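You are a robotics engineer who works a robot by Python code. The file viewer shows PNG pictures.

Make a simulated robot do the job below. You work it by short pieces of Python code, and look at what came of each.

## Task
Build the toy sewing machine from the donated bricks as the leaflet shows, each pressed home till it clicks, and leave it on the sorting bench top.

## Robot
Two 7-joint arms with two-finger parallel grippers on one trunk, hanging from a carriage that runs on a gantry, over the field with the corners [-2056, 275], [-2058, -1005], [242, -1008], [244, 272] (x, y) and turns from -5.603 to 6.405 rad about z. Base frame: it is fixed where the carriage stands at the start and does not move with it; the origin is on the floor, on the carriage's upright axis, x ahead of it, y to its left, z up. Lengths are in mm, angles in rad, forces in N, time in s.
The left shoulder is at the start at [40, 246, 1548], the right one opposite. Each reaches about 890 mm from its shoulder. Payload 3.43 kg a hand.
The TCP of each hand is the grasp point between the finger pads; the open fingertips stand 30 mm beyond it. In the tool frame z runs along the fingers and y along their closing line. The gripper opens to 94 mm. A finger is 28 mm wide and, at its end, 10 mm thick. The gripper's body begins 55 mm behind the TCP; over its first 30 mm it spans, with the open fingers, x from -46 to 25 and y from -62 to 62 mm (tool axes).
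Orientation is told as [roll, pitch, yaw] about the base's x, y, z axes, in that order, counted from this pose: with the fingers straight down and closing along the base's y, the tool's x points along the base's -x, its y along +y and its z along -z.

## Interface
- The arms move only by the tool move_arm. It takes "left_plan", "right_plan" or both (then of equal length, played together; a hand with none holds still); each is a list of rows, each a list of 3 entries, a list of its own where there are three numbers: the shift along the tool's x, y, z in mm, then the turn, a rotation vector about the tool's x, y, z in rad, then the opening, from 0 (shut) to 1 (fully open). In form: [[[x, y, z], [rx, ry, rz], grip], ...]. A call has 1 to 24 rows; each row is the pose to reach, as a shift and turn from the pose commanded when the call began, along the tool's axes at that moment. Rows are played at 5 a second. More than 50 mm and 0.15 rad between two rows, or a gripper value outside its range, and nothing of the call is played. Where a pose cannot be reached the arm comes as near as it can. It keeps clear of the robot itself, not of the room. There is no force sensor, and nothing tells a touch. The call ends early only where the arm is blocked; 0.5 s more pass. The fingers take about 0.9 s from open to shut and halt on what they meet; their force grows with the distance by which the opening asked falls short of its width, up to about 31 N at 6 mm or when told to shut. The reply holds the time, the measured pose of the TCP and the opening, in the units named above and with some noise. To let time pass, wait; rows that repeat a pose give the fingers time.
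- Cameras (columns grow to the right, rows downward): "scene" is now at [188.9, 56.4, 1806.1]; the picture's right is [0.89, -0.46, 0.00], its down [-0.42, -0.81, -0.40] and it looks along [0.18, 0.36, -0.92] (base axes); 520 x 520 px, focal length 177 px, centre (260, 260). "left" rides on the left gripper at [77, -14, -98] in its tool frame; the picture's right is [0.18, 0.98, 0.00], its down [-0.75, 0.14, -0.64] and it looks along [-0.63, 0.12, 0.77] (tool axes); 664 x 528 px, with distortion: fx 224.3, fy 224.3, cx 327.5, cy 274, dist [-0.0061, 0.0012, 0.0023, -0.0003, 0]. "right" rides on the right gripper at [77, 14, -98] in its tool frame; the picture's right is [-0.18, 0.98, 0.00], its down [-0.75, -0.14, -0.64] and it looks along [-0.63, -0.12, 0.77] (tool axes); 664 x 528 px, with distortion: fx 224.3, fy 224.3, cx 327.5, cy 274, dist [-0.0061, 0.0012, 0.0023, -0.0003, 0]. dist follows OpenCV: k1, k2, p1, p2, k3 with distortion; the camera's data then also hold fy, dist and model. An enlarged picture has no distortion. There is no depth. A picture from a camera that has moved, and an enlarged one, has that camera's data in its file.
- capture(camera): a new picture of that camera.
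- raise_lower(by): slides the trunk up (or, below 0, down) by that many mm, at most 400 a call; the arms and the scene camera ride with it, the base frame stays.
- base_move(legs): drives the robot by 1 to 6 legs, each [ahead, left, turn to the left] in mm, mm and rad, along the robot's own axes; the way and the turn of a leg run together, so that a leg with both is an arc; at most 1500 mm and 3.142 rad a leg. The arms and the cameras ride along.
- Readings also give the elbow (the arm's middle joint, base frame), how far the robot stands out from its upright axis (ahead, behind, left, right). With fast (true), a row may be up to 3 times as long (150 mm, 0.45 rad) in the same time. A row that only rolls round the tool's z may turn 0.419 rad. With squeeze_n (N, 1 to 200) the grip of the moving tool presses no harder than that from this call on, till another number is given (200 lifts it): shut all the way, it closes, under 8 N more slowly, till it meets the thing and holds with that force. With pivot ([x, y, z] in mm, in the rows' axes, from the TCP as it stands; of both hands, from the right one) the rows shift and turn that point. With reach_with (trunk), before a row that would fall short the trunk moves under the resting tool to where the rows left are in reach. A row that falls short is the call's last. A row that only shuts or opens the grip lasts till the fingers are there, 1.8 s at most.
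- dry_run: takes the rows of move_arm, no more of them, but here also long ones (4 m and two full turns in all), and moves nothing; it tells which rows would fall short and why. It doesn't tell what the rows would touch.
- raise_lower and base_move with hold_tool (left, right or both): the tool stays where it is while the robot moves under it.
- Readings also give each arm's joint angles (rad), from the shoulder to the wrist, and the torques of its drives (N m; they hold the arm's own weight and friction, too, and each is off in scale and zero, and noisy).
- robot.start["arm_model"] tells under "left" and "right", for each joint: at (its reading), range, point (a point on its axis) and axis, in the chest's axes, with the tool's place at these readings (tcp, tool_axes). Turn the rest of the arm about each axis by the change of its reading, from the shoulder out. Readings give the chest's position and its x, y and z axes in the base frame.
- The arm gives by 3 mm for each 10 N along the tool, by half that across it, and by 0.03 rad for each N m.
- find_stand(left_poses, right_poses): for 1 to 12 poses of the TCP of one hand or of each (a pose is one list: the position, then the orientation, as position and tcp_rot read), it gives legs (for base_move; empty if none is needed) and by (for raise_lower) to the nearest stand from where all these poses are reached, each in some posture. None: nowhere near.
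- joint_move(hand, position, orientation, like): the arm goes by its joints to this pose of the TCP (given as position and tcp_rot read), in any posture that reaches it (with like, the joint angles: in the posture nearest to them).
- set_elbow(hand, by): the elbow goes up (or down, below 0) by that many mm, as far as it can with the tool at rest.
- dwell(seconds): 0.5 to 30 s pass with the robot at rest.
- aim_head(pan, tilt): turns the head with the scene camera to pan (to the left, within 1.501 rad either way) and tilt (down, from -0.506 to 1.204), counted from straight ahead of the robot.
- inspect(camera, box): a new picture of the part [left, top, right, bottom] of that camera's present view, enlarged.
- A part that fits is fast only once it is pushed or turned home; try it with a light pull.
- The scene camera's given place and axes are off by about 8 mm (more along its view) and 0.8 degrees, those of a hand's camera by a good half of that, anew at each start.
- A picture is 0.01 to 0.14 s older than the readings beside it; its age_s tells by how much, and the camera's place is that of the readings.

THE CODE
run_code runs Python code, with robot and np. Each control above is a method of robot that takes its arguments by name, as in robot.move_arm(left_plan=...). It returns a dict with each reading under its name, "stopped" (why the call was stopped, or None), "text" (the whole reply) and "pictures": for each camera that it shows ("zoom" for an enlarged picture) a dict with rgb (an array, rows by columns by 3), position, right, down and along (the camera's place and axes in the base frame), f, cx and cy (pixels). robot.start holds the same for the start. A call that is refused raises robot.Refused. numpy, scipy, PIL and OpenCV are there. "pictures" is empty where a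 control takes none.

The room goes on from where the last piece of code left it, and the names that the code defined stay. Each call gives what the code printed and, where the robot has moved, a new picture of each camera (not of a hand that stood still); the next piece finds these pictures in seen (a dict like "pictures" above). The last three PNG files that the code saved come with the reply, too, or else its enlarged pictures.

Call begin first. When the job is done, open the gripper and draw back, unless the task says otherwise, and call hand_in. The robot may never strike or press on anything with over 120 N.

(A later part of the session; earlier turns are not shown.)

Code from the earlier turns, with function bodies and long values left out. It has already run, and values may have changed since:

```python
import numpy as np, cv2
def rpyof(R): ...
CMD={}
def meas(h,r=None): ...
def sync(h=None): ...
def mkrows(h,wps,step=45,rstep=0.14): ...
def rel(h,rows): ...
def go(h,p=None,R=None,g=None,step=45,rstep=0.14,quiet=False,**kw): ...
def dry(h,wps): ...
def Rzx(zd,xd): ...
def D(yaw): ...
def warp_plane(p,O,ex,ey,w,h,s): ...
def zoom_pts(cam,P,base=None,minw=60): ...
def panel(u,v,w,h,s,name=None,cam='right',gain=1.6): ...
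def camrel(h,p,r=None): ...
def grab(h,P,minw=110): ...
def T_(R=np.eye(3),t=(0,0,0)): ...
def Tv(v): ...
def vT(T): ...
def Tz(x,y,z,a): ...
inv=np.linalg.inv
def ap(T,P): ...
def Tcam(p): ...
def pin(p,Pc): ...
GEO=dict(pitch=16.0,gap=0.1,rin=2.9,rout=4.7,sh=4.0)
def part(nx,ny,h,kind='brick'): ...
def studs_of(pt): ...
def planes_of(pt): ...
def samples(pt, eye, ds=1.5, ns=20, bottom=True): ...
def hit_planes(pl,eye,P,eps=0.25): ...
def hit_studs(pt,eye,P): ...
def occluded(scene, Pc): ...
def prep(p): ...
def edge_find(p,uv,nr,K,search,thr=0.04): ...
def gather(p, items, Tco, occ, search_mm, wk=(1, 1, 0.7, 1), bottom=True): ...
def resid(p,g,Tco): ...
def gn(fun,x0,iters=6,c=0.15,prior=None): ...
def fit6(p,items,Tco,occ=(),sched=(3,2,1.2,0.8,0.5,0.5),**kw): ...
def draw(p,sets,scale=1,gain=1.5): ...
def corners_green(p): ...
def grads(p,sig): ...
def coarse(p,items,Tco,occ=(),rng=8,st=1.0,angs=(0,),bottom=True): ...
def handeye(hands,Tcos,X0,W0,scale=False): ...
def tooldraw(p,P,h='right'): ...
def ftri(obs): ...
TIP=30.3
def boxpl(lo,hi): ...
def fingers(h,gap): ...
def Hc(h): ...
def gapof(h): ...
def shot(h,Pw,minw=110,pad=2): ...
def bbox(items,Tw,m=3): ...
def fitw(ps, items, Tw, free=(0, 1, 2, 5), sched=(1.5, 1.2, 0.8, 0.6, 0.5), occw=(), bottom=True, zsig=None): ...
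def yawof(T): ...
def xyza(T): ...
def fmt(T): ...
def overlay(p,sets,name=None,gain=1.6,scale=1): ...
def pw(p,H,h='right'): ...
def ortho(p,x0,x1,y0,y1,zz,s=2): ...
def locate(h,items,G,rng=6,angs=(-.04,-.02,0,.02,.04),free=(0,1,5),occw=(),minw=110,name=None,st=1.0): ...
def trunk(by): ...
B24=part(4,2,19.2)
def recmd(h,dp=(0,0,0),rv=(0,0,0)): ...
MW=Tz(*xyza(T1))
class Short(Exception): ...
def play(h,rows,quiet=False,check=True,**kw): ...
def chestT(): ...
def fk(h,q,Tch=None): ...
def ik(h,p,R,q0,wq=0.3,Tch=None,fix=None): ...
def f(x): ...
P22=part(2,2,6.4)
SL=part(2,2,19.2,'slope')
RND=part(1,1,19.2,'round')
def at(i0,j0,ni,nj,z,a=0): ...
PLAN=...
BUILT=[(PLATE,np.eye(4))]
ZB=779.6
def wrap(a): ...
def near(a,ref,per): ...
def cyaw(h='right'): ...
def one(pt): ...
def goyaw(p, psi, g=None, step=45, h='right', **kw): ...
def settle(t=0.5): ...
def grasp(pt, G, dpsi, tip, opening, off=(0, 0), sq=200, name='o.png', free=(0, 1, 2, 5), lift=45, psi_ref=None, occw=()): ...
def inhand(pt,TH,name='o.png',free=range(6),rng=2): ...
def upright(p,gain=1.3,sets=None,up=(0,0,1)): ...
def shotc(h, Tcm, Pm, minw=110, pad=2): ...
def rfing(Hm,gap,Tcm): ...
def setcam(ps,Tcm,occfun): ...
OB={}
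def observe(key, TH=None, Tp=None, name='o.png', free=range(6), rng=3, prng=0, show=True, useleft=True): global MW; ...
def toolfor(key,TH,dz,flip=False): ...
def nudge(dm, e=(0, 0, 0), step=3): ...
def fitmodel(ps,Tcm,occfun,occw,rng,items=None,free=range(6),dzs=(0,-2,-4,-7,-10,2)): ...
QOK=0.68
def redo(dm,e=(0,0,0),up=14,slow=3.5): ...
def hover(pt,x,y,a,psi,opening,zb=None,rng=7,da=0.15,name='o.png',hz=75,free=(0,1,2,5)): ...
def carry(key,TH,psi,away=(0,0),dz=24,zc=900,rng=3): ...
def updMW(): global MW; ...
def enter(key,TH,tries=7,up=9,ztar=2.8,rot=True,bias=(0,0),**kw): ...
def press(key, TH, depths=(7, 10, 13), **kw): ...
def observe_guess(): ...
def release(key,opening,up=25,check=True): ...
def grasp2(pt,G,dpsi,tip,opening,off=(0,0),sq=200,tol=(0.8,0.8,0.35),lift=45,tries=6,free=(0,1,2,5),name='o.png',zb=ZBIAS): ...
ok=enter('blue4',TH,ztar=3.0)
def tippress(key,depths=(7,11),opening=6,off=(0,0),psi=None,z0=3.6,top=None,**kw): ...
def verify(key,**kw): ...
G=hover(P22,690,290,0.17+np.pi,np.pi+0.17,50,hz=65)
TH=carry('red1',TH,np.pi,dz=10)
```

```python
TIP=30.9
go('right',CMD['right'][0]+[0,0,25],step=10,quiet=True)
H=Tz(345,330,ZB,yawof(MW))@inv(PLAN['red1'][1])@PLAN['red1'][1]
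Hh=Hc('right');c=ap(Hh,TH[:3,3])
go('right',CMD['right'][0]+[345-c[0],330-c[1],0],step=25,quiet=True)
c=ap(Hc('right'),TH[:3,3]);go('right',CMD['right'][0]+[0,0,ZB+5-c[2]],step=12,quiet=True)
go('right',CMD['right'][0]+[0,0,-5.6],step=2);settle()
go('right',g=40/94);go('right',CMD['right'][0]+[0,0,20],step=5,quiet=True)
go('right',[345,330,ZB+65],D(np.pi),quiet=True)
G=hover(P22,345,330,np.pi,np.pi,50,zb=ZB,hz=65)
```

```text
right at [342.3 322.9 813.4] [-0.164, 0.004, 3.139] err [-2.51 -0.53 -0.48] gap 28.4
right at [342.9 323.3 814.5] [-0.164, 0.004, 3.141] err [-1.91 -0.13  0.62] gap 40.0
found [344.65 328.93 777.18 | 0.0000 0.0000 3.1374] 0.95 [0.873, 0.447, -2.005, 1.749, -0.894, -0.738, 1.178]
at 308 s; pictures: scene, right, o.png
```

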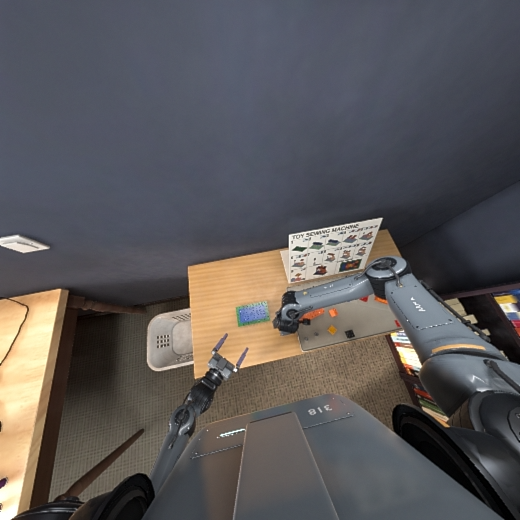

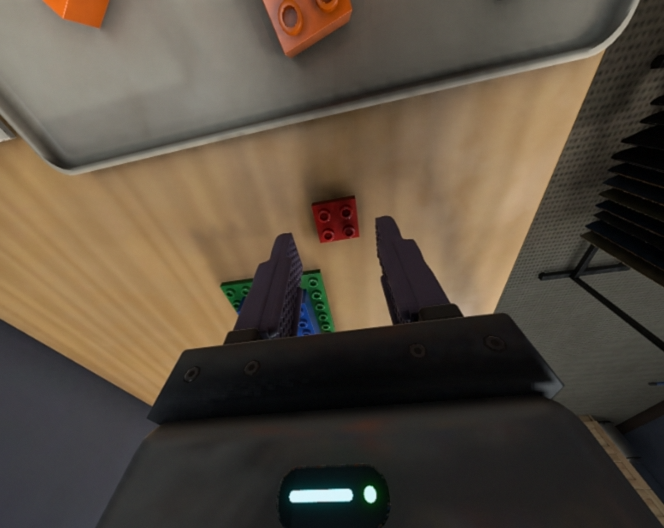

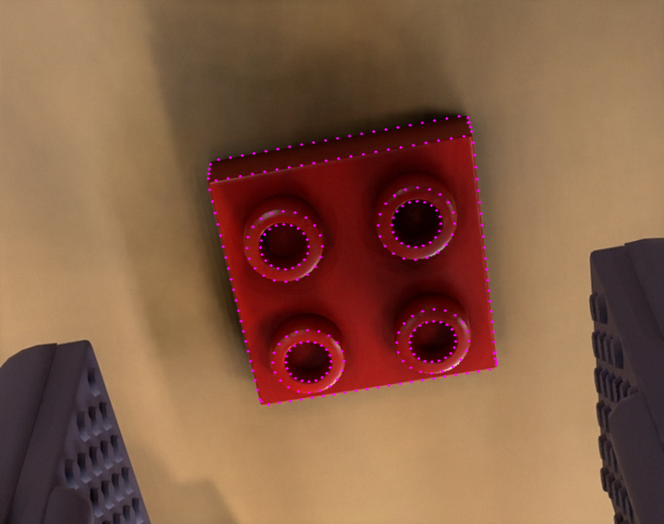

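```python
p=shot('right',bbox(one(P22),G))
for gp in (0.1,0.15,0.2,0.25,0.3):
    GEO['gap']=gp
    T1,q,gs=fitw(p,one(P22),G,free=(0,1,2,5));g=gs[0][1];r_=resid(p,g,inv(p['Tc'])@T1)
    print(gp,fmt(T1),round(q,3),[round(float(np.mean(np.minimum(np.abs(r_[(g['K']==k)&(g['w']>0)]),.3))),3) for k in range(3)])
```

```text
0.1 [344.65 328.94 777.19 | 0.0000 0.0000 3.1375] 0.953 [0.064, 0.092, 0.107]
0.15 [344.85 328.92 777.58 | 0.0000 0.0000 3.1375] 0.975 [0.064, 0.078, 0.095]
0.2 [345.05 328.90 777.96 | 0.0000 0.0000 3.1376] 0.975 [0.065, 0.068, 0.084]
0.25 [345.25 328.88 778.34 | 0.0000 0.0000 3.1376] 0.971 [0.064, 0.06, 0.082]
0.3 [345.43 328.86 778.69 | 0.0000 0.0000 3.1377] 0.971 [0.064, 0.056, 0.075]
at 308 s; pictures: 783_zoom.png
```

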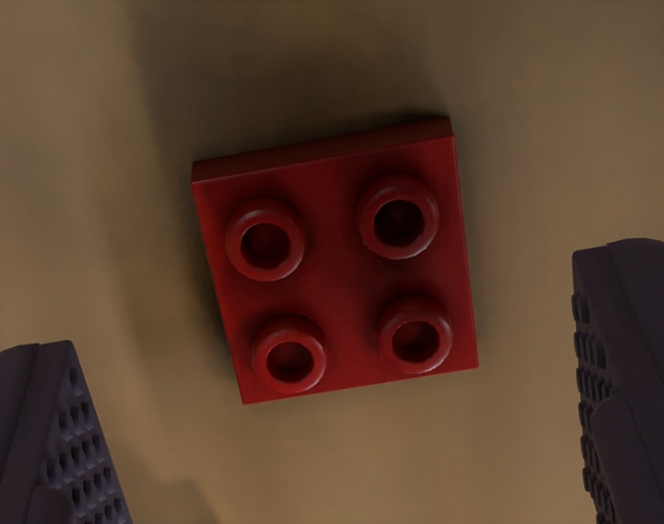

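```python
GEO['gap']=0.25
G=Tz(345.25,328.88,778.34,3.1376)
TH=grasp2(P22,G,0,2.2,42,tol=(1.2,1.5,0.5),lift=12,zb=0);TH=inhand(P22,TH)
def tilt_of(TH): return float(np.arccos(min(1,-TH[2,2])))
assert tilt_of(TH)<0.04
TH=carry('red1',TH,np.pi,dz=10,zc=870)
```

```text
seen [345.46 328.21 778.68 | 0.0000 0.0000 3.1343] 0.97 to go [  0.21  -0.67 -13.86]
  seen [345.68 329.31 778.70 | 0.0000 0.0000 3.1400] 0.96 to go [0.22 1.1  0.03]
right at [342.2 327.4 811. ] [-0.003, 0.0, 3.136] err [-3.26 -0.81 -0.78] gap 30.8
in hand [-0.01 -0.17 33.27 | -3.1403 0.0057 3.1341] 0.92 gap 30.8
[0.885, 0.04, -1.85, 1.283, -1.065, -0.576, 1.204] [467.5, 402.8, 1237.3]
red1 off [0.86 -0.57 11.86] rot mrad [0 6 5] q 0.81 0.78 0.87 | tool z 70.14 (cmd 68.87) grip z 32.69 | model [220.23 401.86 778.45  -0.02]
at 317 s; pictures: scene, right, o.png
```

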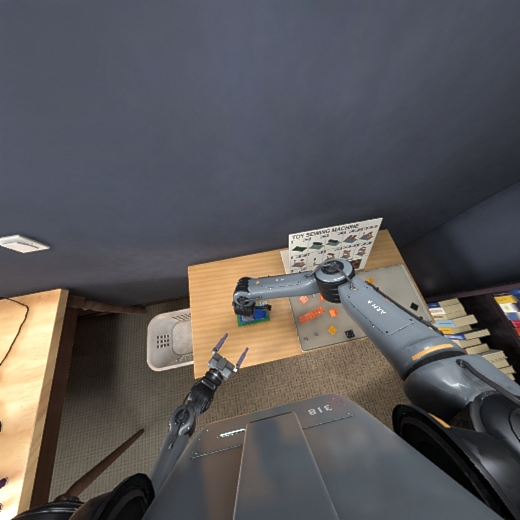

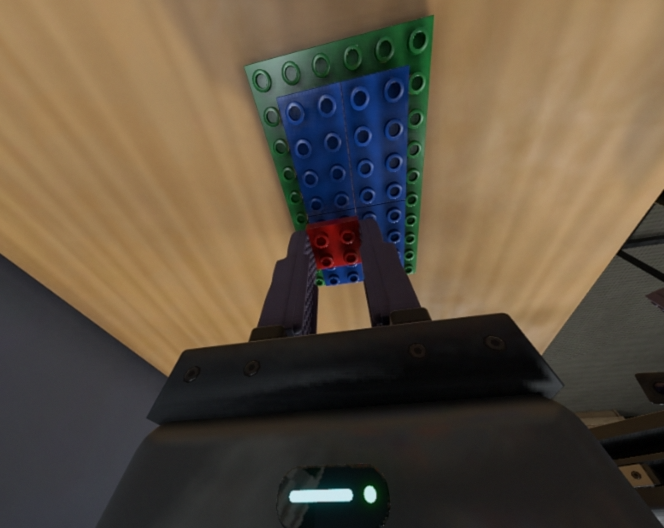

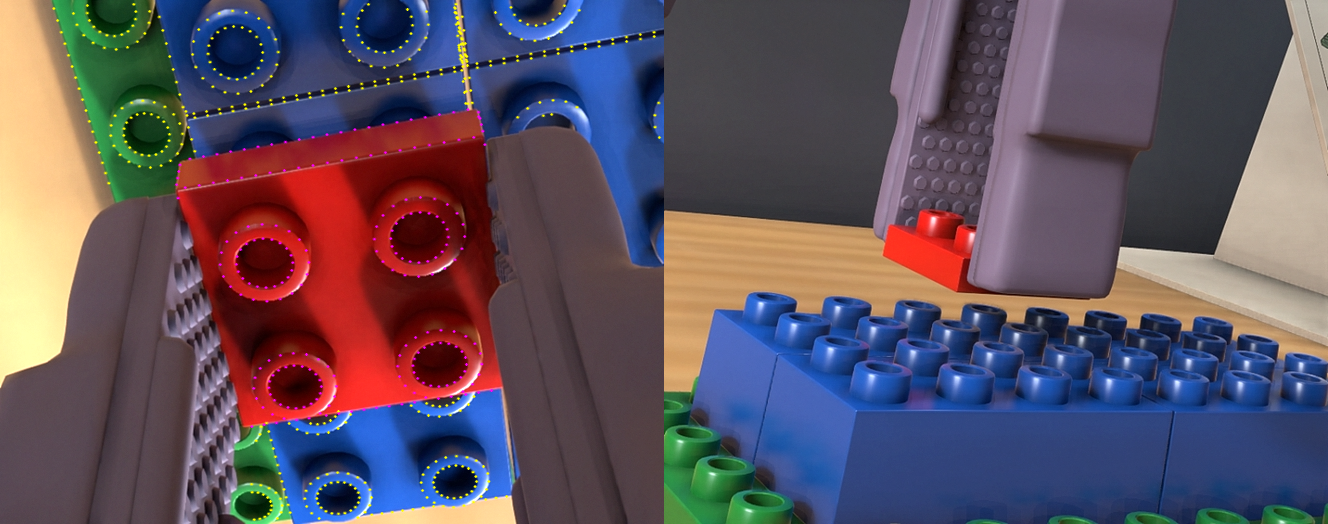

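```python
ok=enter('red1',TH,ztar=3.0)
if ok:
    release('red1',40,up=14,check=False)
    tippress('red1',depths=(5,9));verify('red1')
```

```text
red1 off [-1.40 1.46 4.28] rot mrad [-5 -2 -3] q 0.80 0.78 0.90 | tool z 62.55 (cmd 60.01) grip z 32.67 | model [221.56 400.69 777.02  -0.01]
red1 off [-0.05 -0.00 3.33] rot mrad [-4 -3 -1] q 0.81 0.78 0.89 | tool z 61.63 (cmd 60.01) grip z 32.71 | model [221.31 400.94 777.95  -0.01]
entered
red1 off [-0.03 0.04 3.36] rot mrad [0 -7 0] q 0.82 0.78 0.86 | tool z 73.64 (cmd 73.50) grip z 44.68 | model [220.52 400.5  779.52  -0.01]
   tool over part centre [-0.75 -0.15 48.04]
red1 off [-0.13 -0.06 0.12] rot mrad [-1 1 7] q 0.83 0.78 0.92 | tool z 67.02 (cmd 62.26) grip z 41.30 | model [220.42 400.42 774.82  -0.01]
red1 off [-0.05 -0.08 0.06] rot mrad [1 0 6] q 0.82 0.79 0.88 | tool z 66.92 (cmd 58.26) grip z 41.26 | model [220.36 400.44 770.88  -0.01]
red1 off [-0.03 0.07 0.01] rot mrad [1 1 1] q 0.84 0.78 0.85 | tool z 88.12 (cmd 87.26) grip z 62.51 | model [220.37 400.13 778.81  -0.01]
red1 HOME
at 332 s; pictures: scene, right, o.png
```

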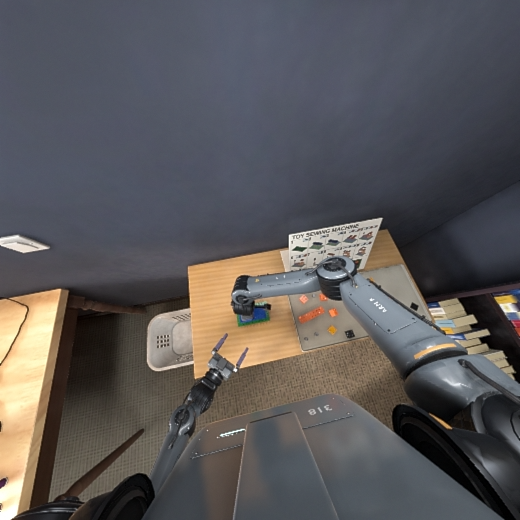

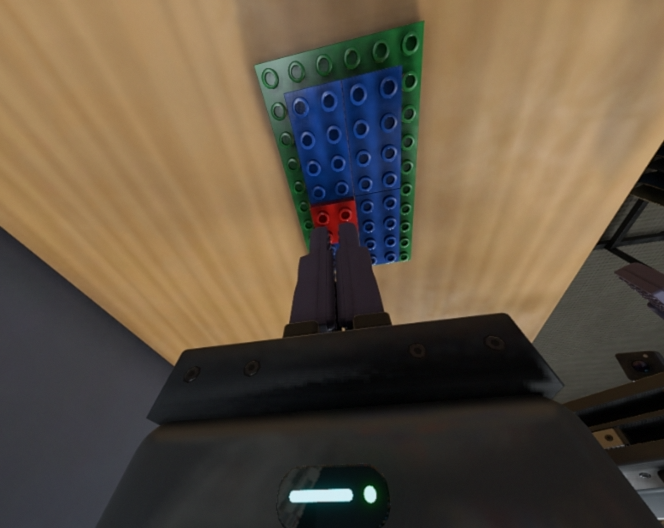

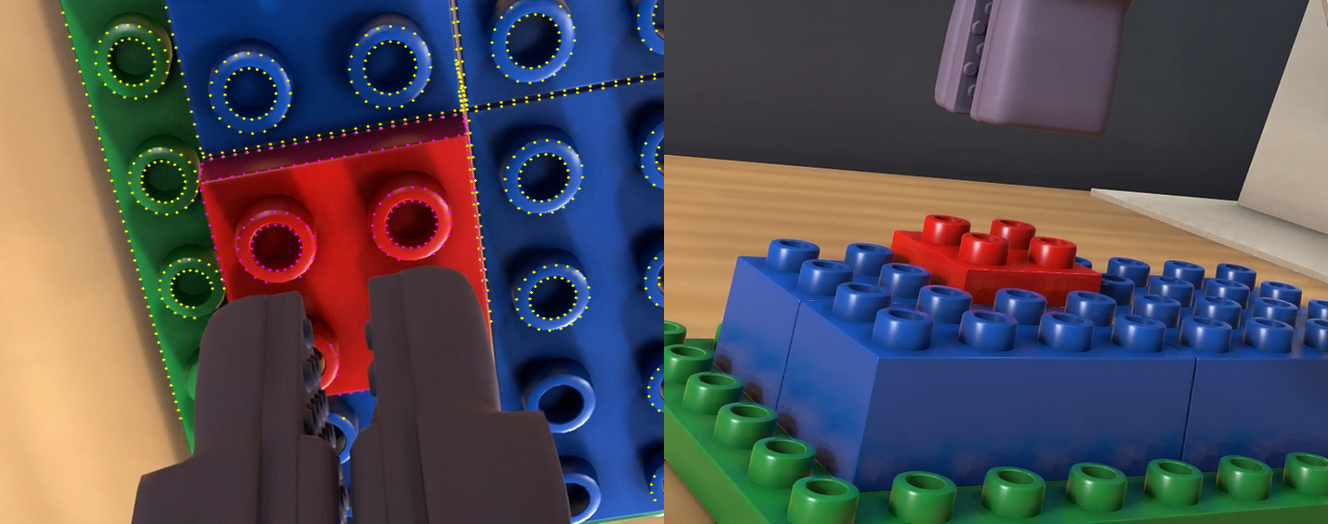

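```python
G=hover(P22,912,217,0,np.pi/2,50,hz=65)
TH=grasp2(P22,G,np.pi/2,2.2,42,tol=(1.3,1.3,0.5),lift=12,zb=0);TH=inhand(P22,TH)
assert tilt_of(TH)<0.04
go('right',[880,270,880],step=15,quiet=True)
TH=carry('red2',TH,np.pi/2,dz=13,away=(0,-2))
```

```text
found [911.81 215.13 783.69 | 0.0000 0.0000 0.0166] 0.9 [0.565, 1.412, -2.032, 1.244, -0.112, 0.19, 1.62]
  seen [912.84 214.96 783.92 | 0.0000 0.0000 0.0179] 0.96 to go [  1.03  -0.17 -13.97]
  seen [912.21 214.53 783.40 | -0.0000 0.0000 0.0189] 0.94 to go [-0.62 -0.43 -0.52]
  seen [911.70 215.01 782.82 | 0.0000 0.0000 0.0205] 0.94 to go [-0.52  0.47 -0.58]
  seen [912.07 215.05 784.02 | -0.0000 0.0000 0.0136] 0.93 to go [0.22 0.19 1.03]
  seen [912.05 215.29 784.10 | 0.0000 0.0000 0.0156] 0.95 to go [0.05 0.29 0.38]
right at [911.3 216.  815.5] [0.001, 0.002, 1.589] err [-0.7   1.   -1.32] gap 31.0
in hand [-1.20 -0.28 33.68 | -3.1299 -0.0014 -1.5693] 0.91 gap 31.0
[0.787, 0.072, -1.754, 1.342, -1.126, -0.693, 2.766] [477.7, 385.6, 1214.0]
red2 off [-1.04 -1.62 14.10] rot mrad [-10 -1 3] q 0.88 0.77 0.85 | tool z 72.51 (cmd 72.29) grip z 32.81 | model [221.17 399.99 779.46  -0.01]
at 357 s; pictures: scene, right, o.png
```

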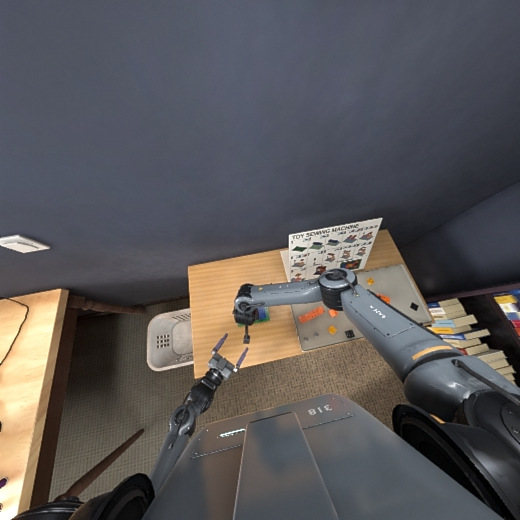

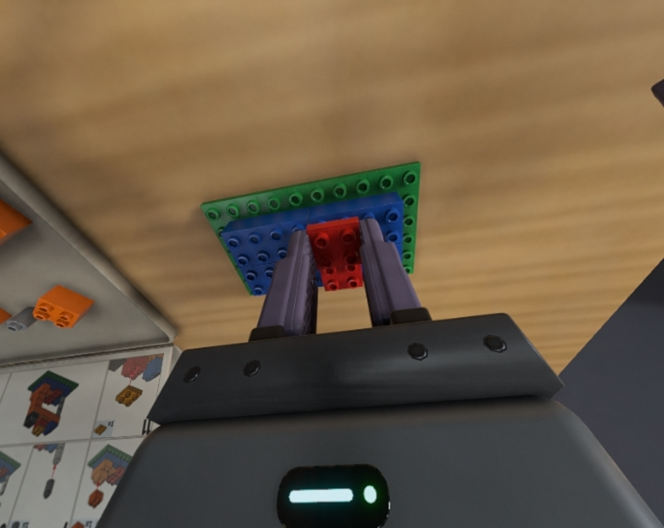

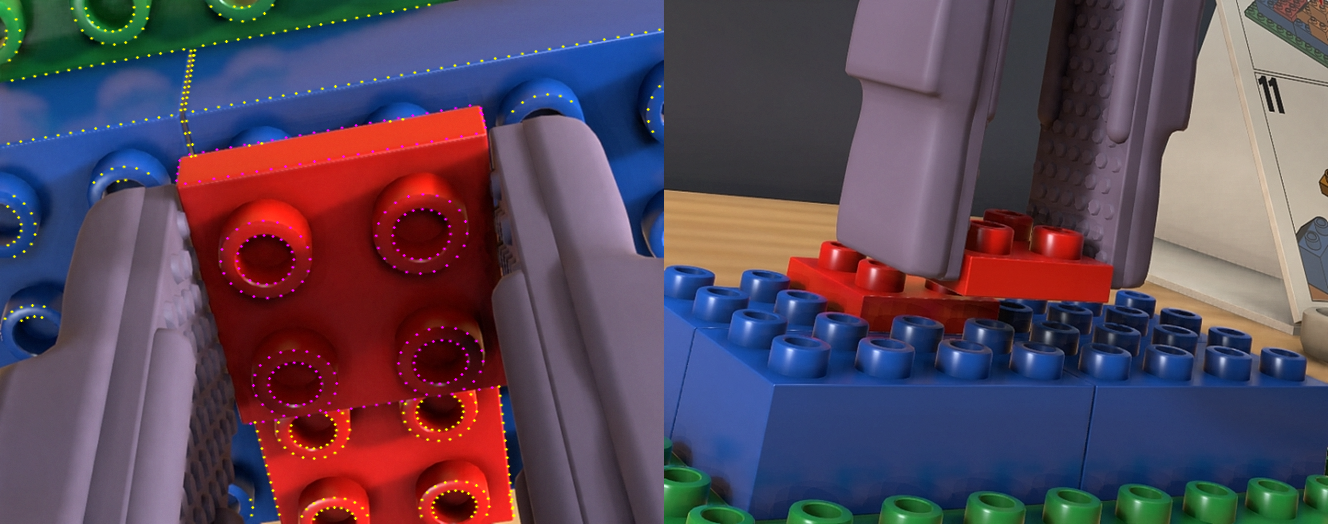

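```python
d,e=OB['d'],OB['e']
redo([-d[0],-0.8-d[1],7.5-d[2]],-e,up=9,slow=3);observe('red2',TH)
ok=enter('red2',TH,ztar=3.0,bias=(0,-0.15))
if ok:
    release('red2',40,up=14,check=False)
    tippress('red2',depths=(5,9));verify('red2')
```

```text
red2 off [-0.06 -1.41 7.85] rot mrad [-3 5 5] q 0.87 0.79 0.87 | tool z 66.26 (cmd 65.69) grip z 32.81 | model [221.09 400.59 779.09  -0.01]
red2 off [0.08 0.04 3.56] rot mrad [-5 1 -0] q 0.88 0.77 0.88 | tool z 61.95 (cmd 60.84) grip z 32.78 | model [221.17 400.32 778.61  -0.02]
entered
red2 off [0.03 0.07 3.52] rot mrad [-6 1 2] q 0.87 0.77 0.86 | tool z 73.81 (cmd 73.50) grip z 44.69 | model [221.02 400.52 779.32  -0.01]
   tool over part centre [-0.88  0.27 48.21]
red2 off [-0.03 0.16 0.15] rot mrad [-10 1 9] q 0.87 0.77 0.91 | tool z 67.22 (cmd 62.09) grip z 41.47 | model [220.85 400.12 774.5   -0.01]
red2 off [-0.09 0.19 0.16] rot mrad [-7 1 12] q 0.86 0.77 0.90 | tool z 67.15 (cmd 58.09) grip z 41.40 | model [220.85 400.14 770.58  -0.01]
red2 off [-0.08 0.02 0.15] rot mrad [-3 3 7] q 0.87 0.75 0.85 | tool z 87.64 (cmd 87.09) grip z 61.88 | model [220.97 400.2  779.06  -0.01]
red2 HOME
at 371 s; pictures: scene, right, o.png
```

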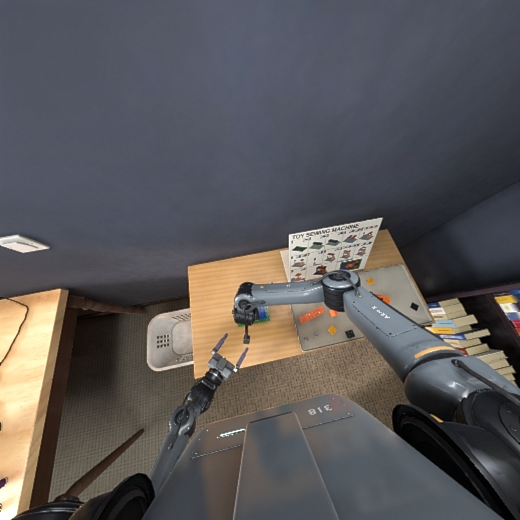

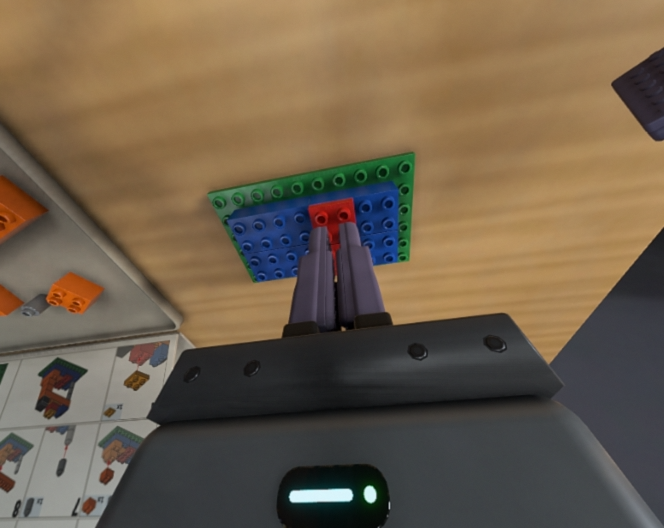

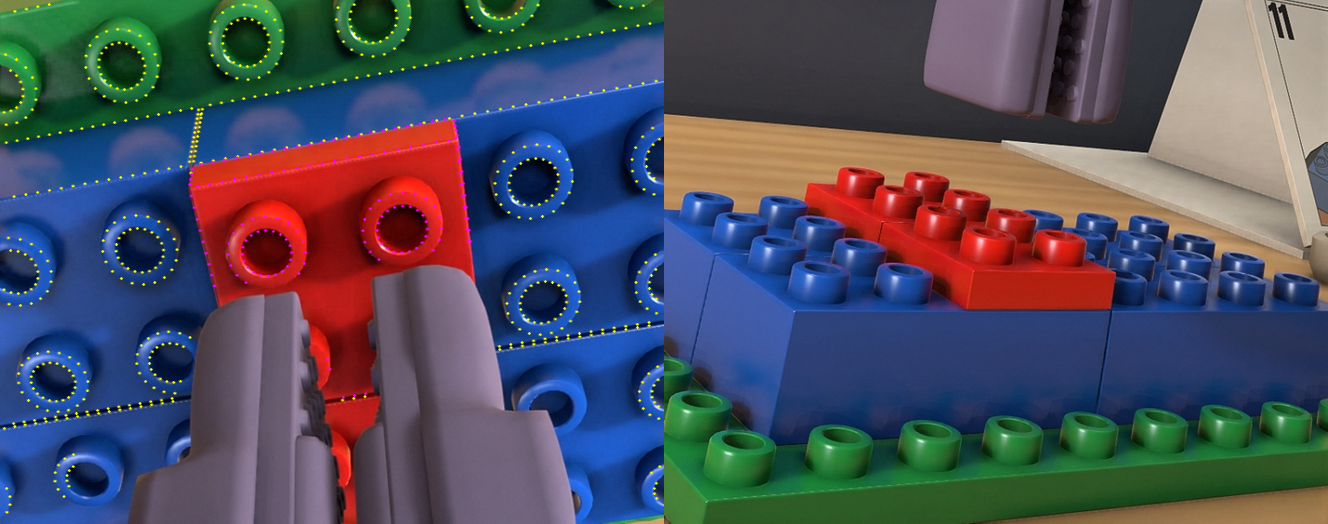

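```python
ZT=783.3
G=hover(B24,876,338,2.6,2.6,56)
TH=grasp2(B24,G,0,8,44,tol=(1.3,1.5,0.9),lift=20,zb=0);TH=inhand(B24,TH)
assert tilt_of(TH)<0.04
TH=carry('or24',TH,np.pi/2,dz=13)
ok=enter('or24',TH)
if ok: d=press('or24',TH,depths=(7,11))
```

```text
found [877.37 338.18 783.11 | 0.0000 0.0000 2.6064] 0.98 [0.874, 1.339, -2.046, 1.269, -0.412, 0.131, 0.604]
  seen [876.83 337.78 783.12 | -0.0000 0.0000 2.6041] 0.98 to go [ -0.55  -0.41 -21.19]
  seen [876.54 337.48 783.30 | 0.0000 0.0000 2.6016] 0.95 to go [-0.28 -0.3   0.19]
right at [875.6 337.9 821.1] [-0.001, -0.002, 2.606] err [-1.23  0.12 -0.92] gap 30.6
in hand [-0.25 -0.26 38.71 | 3.1363 0.0036 3.1348] 0.94 gap 30.6
[0.808, 0.269, -1.735, 1.499, -1.094, -0.698, 2.702] [543.7, 385.7, 1224.6]
or24 off [-0.76 0.87 13.18] rot mrad [-2 13 2] q 0.88 0.74 0.85 | tool z 77.15 (cmd 77.31) grip z 38.38 | model [221.06 399.03 779.62  -0.01]
or24 off [-0.01 -0.08 3.65] rot mrad [-3 2 1] q 0.86 0.75 0.89 | tool z 67.74 (cmd 66.93) grip z 38.49 | model [221.24 399.22 778.49  -0.01]
entered
or24 off [-0.23 -0.45 -0.17] rot mrad [-11 -2 -0] q 0.69 0.74 0.76 | tool z 63.26 (cmd 57.09) grip z 37.84 | model [221.59 399.16 773.03  -0.01]
or24 off [0.03 0.01 -0.01] rot mrad [-3 -2 -0] q 0.85 0.74 0.85 | tool z 64.14 (cmd 53.09) grip z 38.55 | model [221.21 399.31 768.34  -0.01]
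at 395 s; pictures: scene, right, o.png
```

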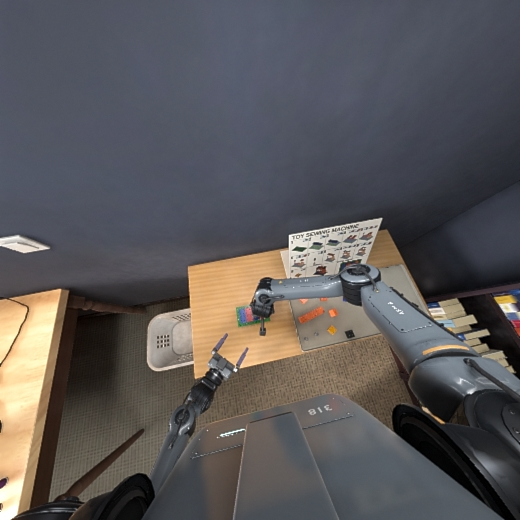

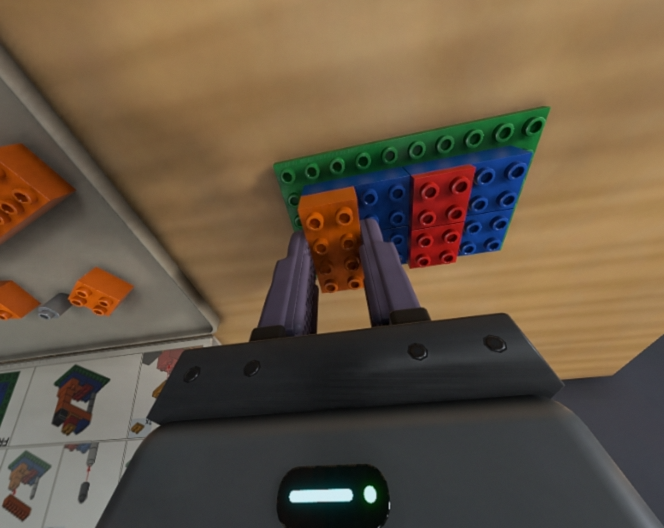

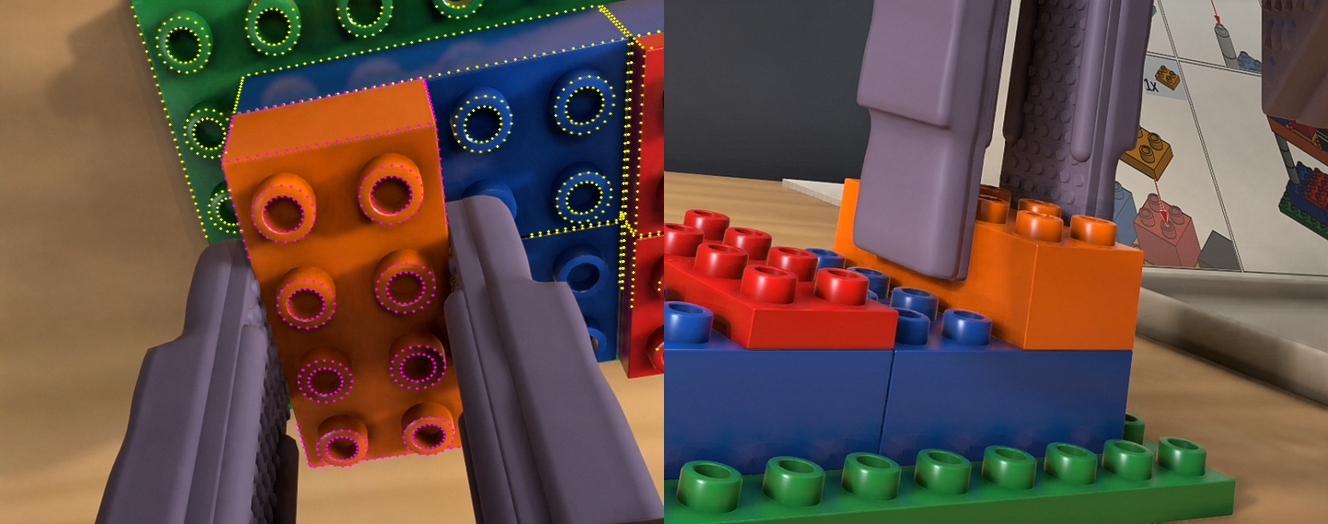

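```python
release('or24',42)
_fm=fitmodel
def fitmodel(ps,*a,**k):
    global QOK
    QOK=0.78 if ps[0]['hand']=='right' else 0.68
    return _fm(ps,*a,**k)
G=hover(SL,611,324,0.2,np.pi+0.2,56)
```

```text
or24 off [0.06 -0.03 0.02] rot mrad [-3 -4 -1] q 0.87 0.74 0.83 | tool z 88.49 (cmd 88.39) grip z 62.87 | model [221.38 398.75 779.3   -0.01]
or24 HOME
found [610.41 326.00 782.19 | 0.0000 0.0000 0.1734] 0.84 [0.949, 1.168, -2.135, 1.864, -0.476, -0.496, 0.269]
at 403 s; pictures: scene, right, o.png
```

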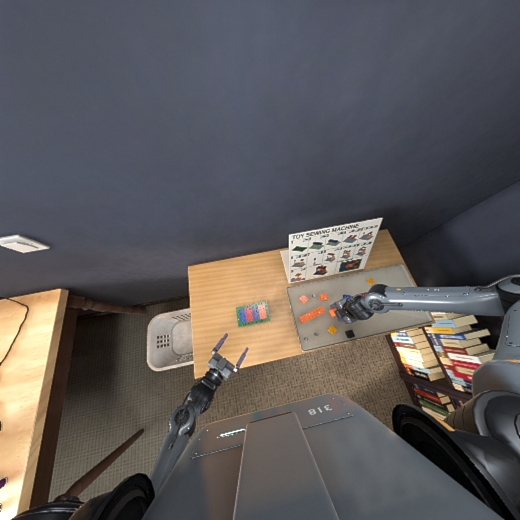

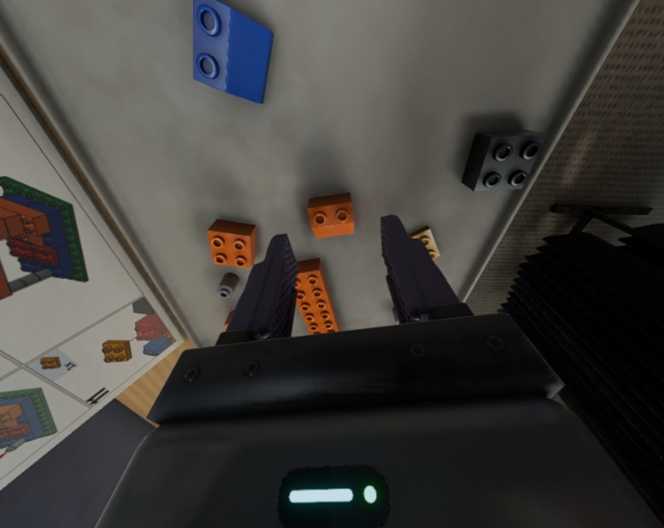

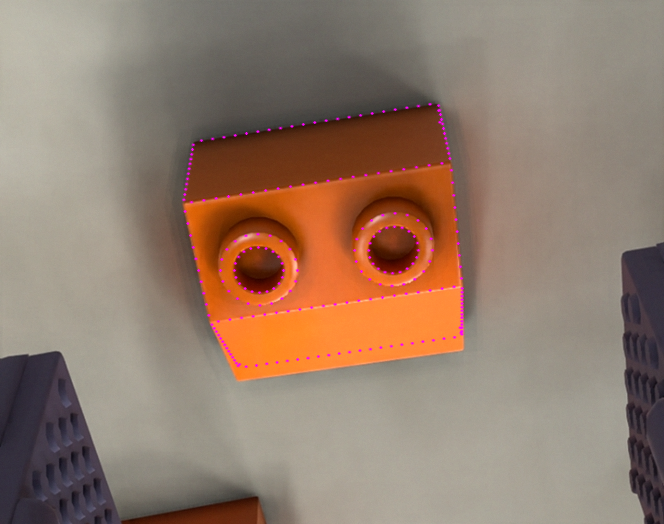

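```python
p=shot('right',bbox(one(SL),G))
for lip in (5.5,6.0,6.4,7,7.5,8):
    GEO['lip']=lip
    T1,q,gs=fitw(p,one(SL),G,free=(0,1,2,5));g=gs[0][1];r_=resid(p,g,inv(p['Tc'])@T1)
    m=(g['P'][:,0]<-15)&(g['w']>0)
    print(lip,fmt(T1),round(q,3),np.median(r_[m]) if m.any() else None)
```

```text
5.5 [610.41 326.02 782.25 | 0.0000 0.0000 0.1718] 0.87 0.16190893263460285
6.0 [610.46 326.04 782.40 | 0.0000 0.0000 0.1707] 0.9 0.48467490715916095
6.4 [610.47 326.04 782.44 | 0.0000 0.0000 0.1702] 0.908 0.2993637884878355
7 [610.41 326.04 782.30 | 0.0000 0.0000 0.1701] 0.983 0.057968461056360734
7.5 [610.26 326.02 781.85 | 0.0000 0.0000 0.1705] 0.983 -0.07274068464174013
8 [610.23 326.02 781.78 | 0.0000 0.0000 0.1707] 0.895 -0.2860726660918325
at 403 s; pictures: 1033_zoom.png
```

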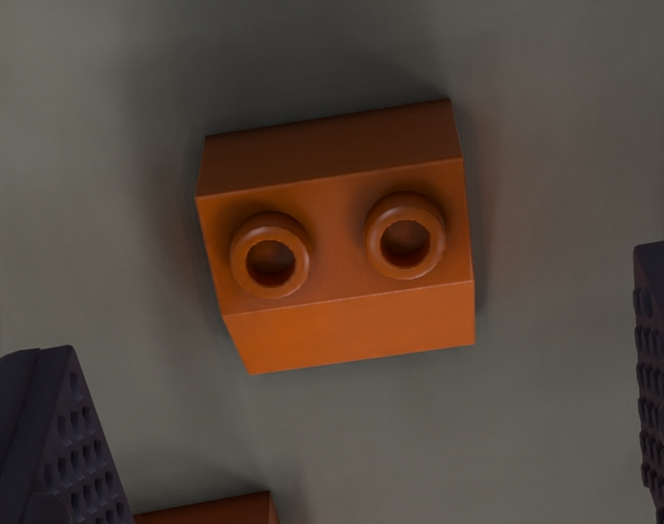

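```python
GEO['lip']=7.1
G=Tz(610.41,326.04,782.3,0.1701)
TH=grasp2(SL,G,np.pi,7.5,44,off=(-0.5,0),tol=(1.0,1.5,0.8),lift=20,zb=0);TH=inhand(SL,TH)
assert tilt_of(TH)<0.04
TH=carry('oslope',TH,np.pi,dz=28,away=(-2,0))
d,e=OB['d'],OB['e']
nudge([-2-d[0],-d[1],13.5-d[2]],-e,step=4);d,e=observe('oslope',TH)
```

```text
seen [611.30 326.60 781.91 | 0.0000 0.0000 0.1733] 0.97 to go [  0.89   0.56 -22.09]
  seen [611.63 326.46 783.19 | 0.0000 0.0000 0.1748] 0.99 to go [ 0.32 -0.14  1.28]
  seen [611.61 325.96 783.83 | 0.0000 0.0000 0.1695] 0.99 to go [-0.01 -0.5   0.64]
right at [608.6 324.7 820. ] [0.0, 0.001, -2.964] err [-2.53 -1.67 -1.59] gap 30.4
in hand [-0.17 -0.25 38.06 | -3.1386 -0.0054 -0.0133] 0.96 gap 30.4
[0.908, 0.15, -1.841, 1.478, -1.122, -0.614, 1.297] [502.9, 413.2, 1243.2]
oslope off [-1.57 -0.25 29.35] rot mrad [-3 3 2] q 0.89 0.70 0.90 | tool z 92.19 (cmd 91.66) grip z 37.24 | model [221.07 399.4  778.99  -0.01]
oslope off [-2.42 -0.20 12.91] rot mrad [-5 -6 2] q 0.88 0.73 0.88 | tool z 75.73 (cmd 75.81) grip z 37.22 | model [221.16 399.79 779.69  -0.01]
at 417 s; pictures: scene, right, o.png
```

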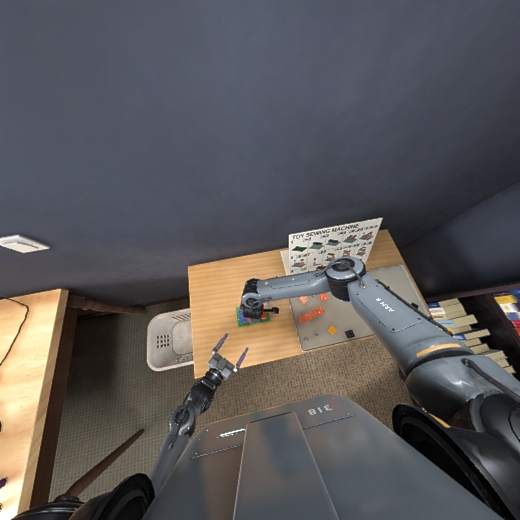

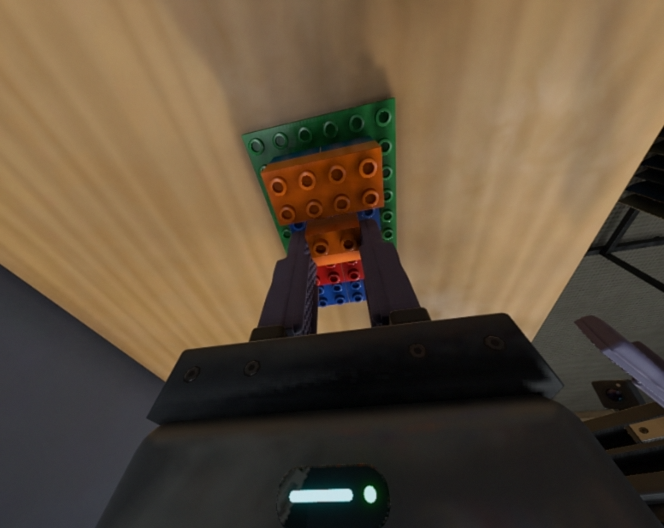

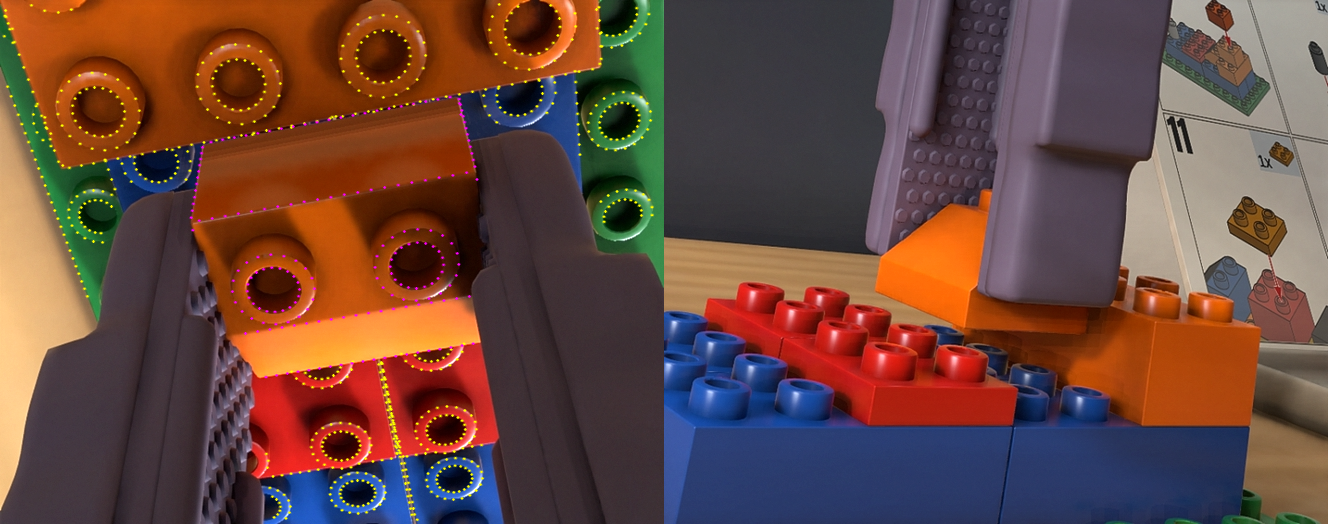

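```python
d,e=OB['d'],OB['e']
redo([-0.2-d[0],-d[1],8-d[2]],-e,up=9,slow=3);observe('oslope',TH);updMW()
ok=enter('oslope',TH,bias=(0.15,0))
if ok: d=press('oslope',TH,depths=(5,9))
```

```text
oslope off [0.07 0.37 8.26] rot mrad [3 -1 3] q 0.91 0.72 0.92 | tool z 71.23 (cmd 70.89) grip z 37.37 | model [220.86 399.21 779.26  -0.01]
oslope off [-0.05 -0.02 3.26] rot mrad [7 1 2] q 0.92 0.74 0.93 | tool z 66.33 (cmd 65.43) grip z 37.48 | model [220.95 399.36 778.7   -0.01]
entered
oslope off [0.20 -0.30 0.14] rot mrad [-5 -2 7] q 0.86 0.73 0.95 | tool z 62.86 (cmd 58.08) grip z 37.12 | model [220.94 399.45 774.83  -0.01]
oslope off [0.12 -0.26 0.10] rot mrad [-4 -2 7] q 0.82 0.73 0.95 | tool z 62.85 (cmd 54.08) grip z 37.15 | model [221.01 399.37 770.83  -0.01]
at 425 s; pictures: scene, right, o.png
```

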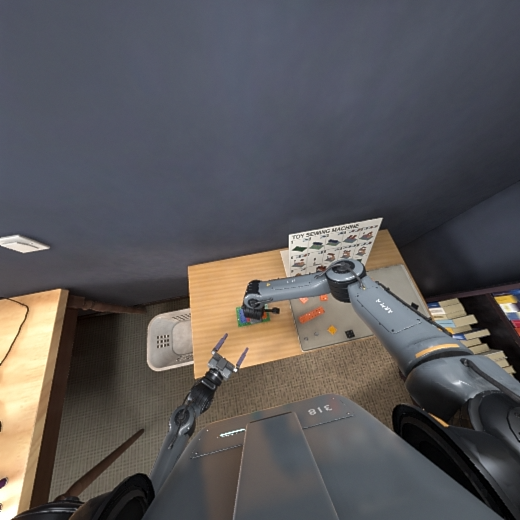

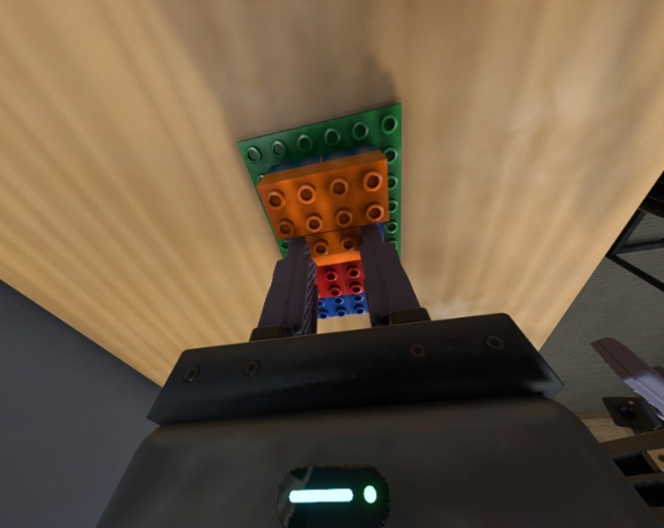

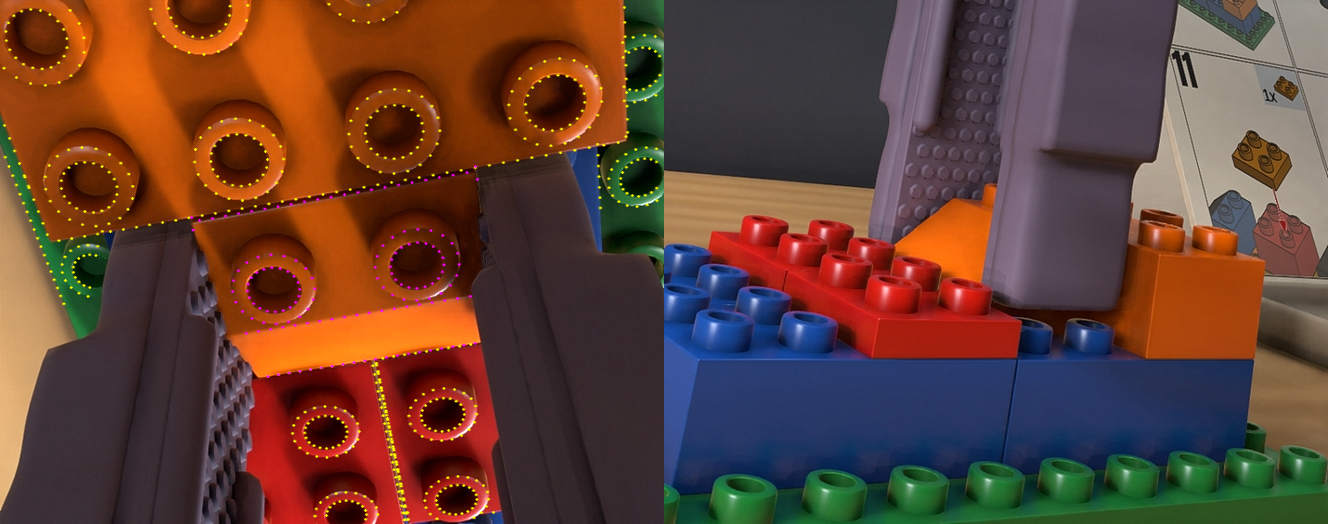

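```python
release('oslope',40,up=30)
G=hover(RND,499,247,0,np.pi,44)
```

```text
oslope off [0.06 0.01 0.01] rot mrad [6 0 2] q 0.89 0.71 0.87 | tool z 92.39 (cmd 92.38) grip z 66.78 | model [220.88 398.6  779.59  -0.01]
oslope HOME
found [499.70 248.43 781.07 | 0.0000 0.0000 0.0000] 0.91 [0.808, 0.96, -2.164, 2.018, -0.431, -0.826, 0.67]
at 431 s; pictures: scene, right, o.png
```

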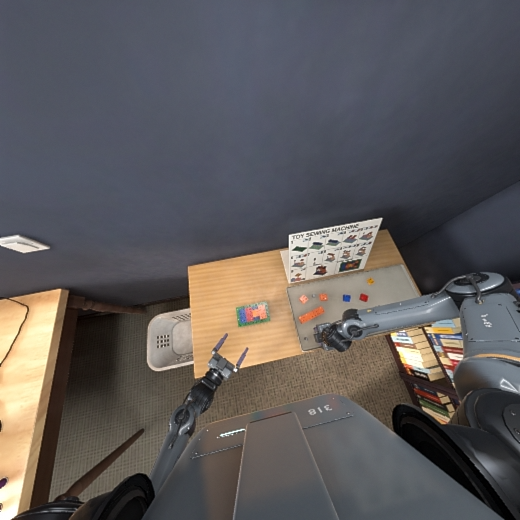

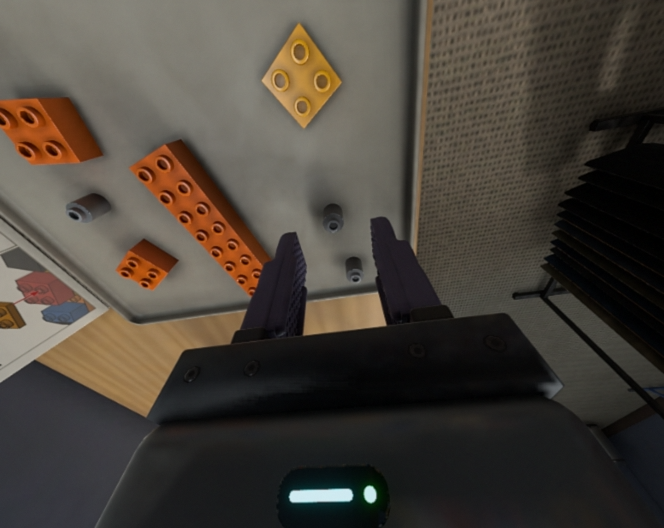

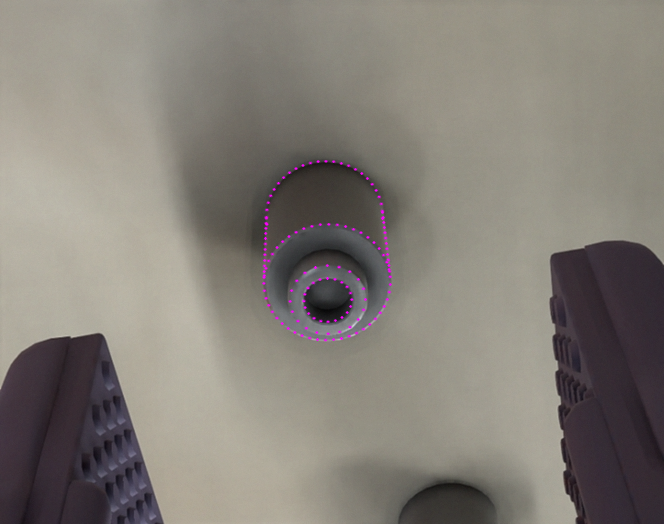

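```python
GEO['rr']=7.73
G=Tz(500.3,248.4,782.5,0)
TH=grasp2(RND,G,np.pi,7.0,30,tol=(1.3,1.3,1.5),lift=20,zb=0,free=(0,1,2));TH=inhand(RND,TH,free=(0,1,2))
TH=carry('rnd1',TH,np.pi,dz=12)
```

```text
seen [499.30 248.63 781.09 | 0.0000 0.0000 0.0000] 0.88 to go [ -1.     0.23 -23.61]
  seen [498.86 248.18 782.89 | 0.0000 0.0000 -0.0000] 0.88 to go [-0.44 -0.46  1.81]
  seen [498.92 247.84 783.35 | 0.0000 0.0000 -0.0000] 0.88 to go [ 0.06 -0.34  0.46]
right at [496.3 248.  819.4] [0.001, 0.003, 3.14] err [-2.56 -0.18 -1.39] gap 14.4
in hand [-0.19 -0.37 37.78 | 3.1416 0.0000 -0.0000] 0.8 gap 14.4
[0.829, -0.058, -1.803, 1.225, -1.119, -0.632, 1.225] [435.0, 395.4, 1227.3]
rnd1 off [-0.84 -0.73 13.48] rot mrad [4 -2 0] q 0.75 0.72 0.68 | tool z 76.20 (cmd 75.38) grip z 37.12 | model [221.91 399.97 778.85  -0.01]
at 444 s; pictures: scene, right, o.png
```

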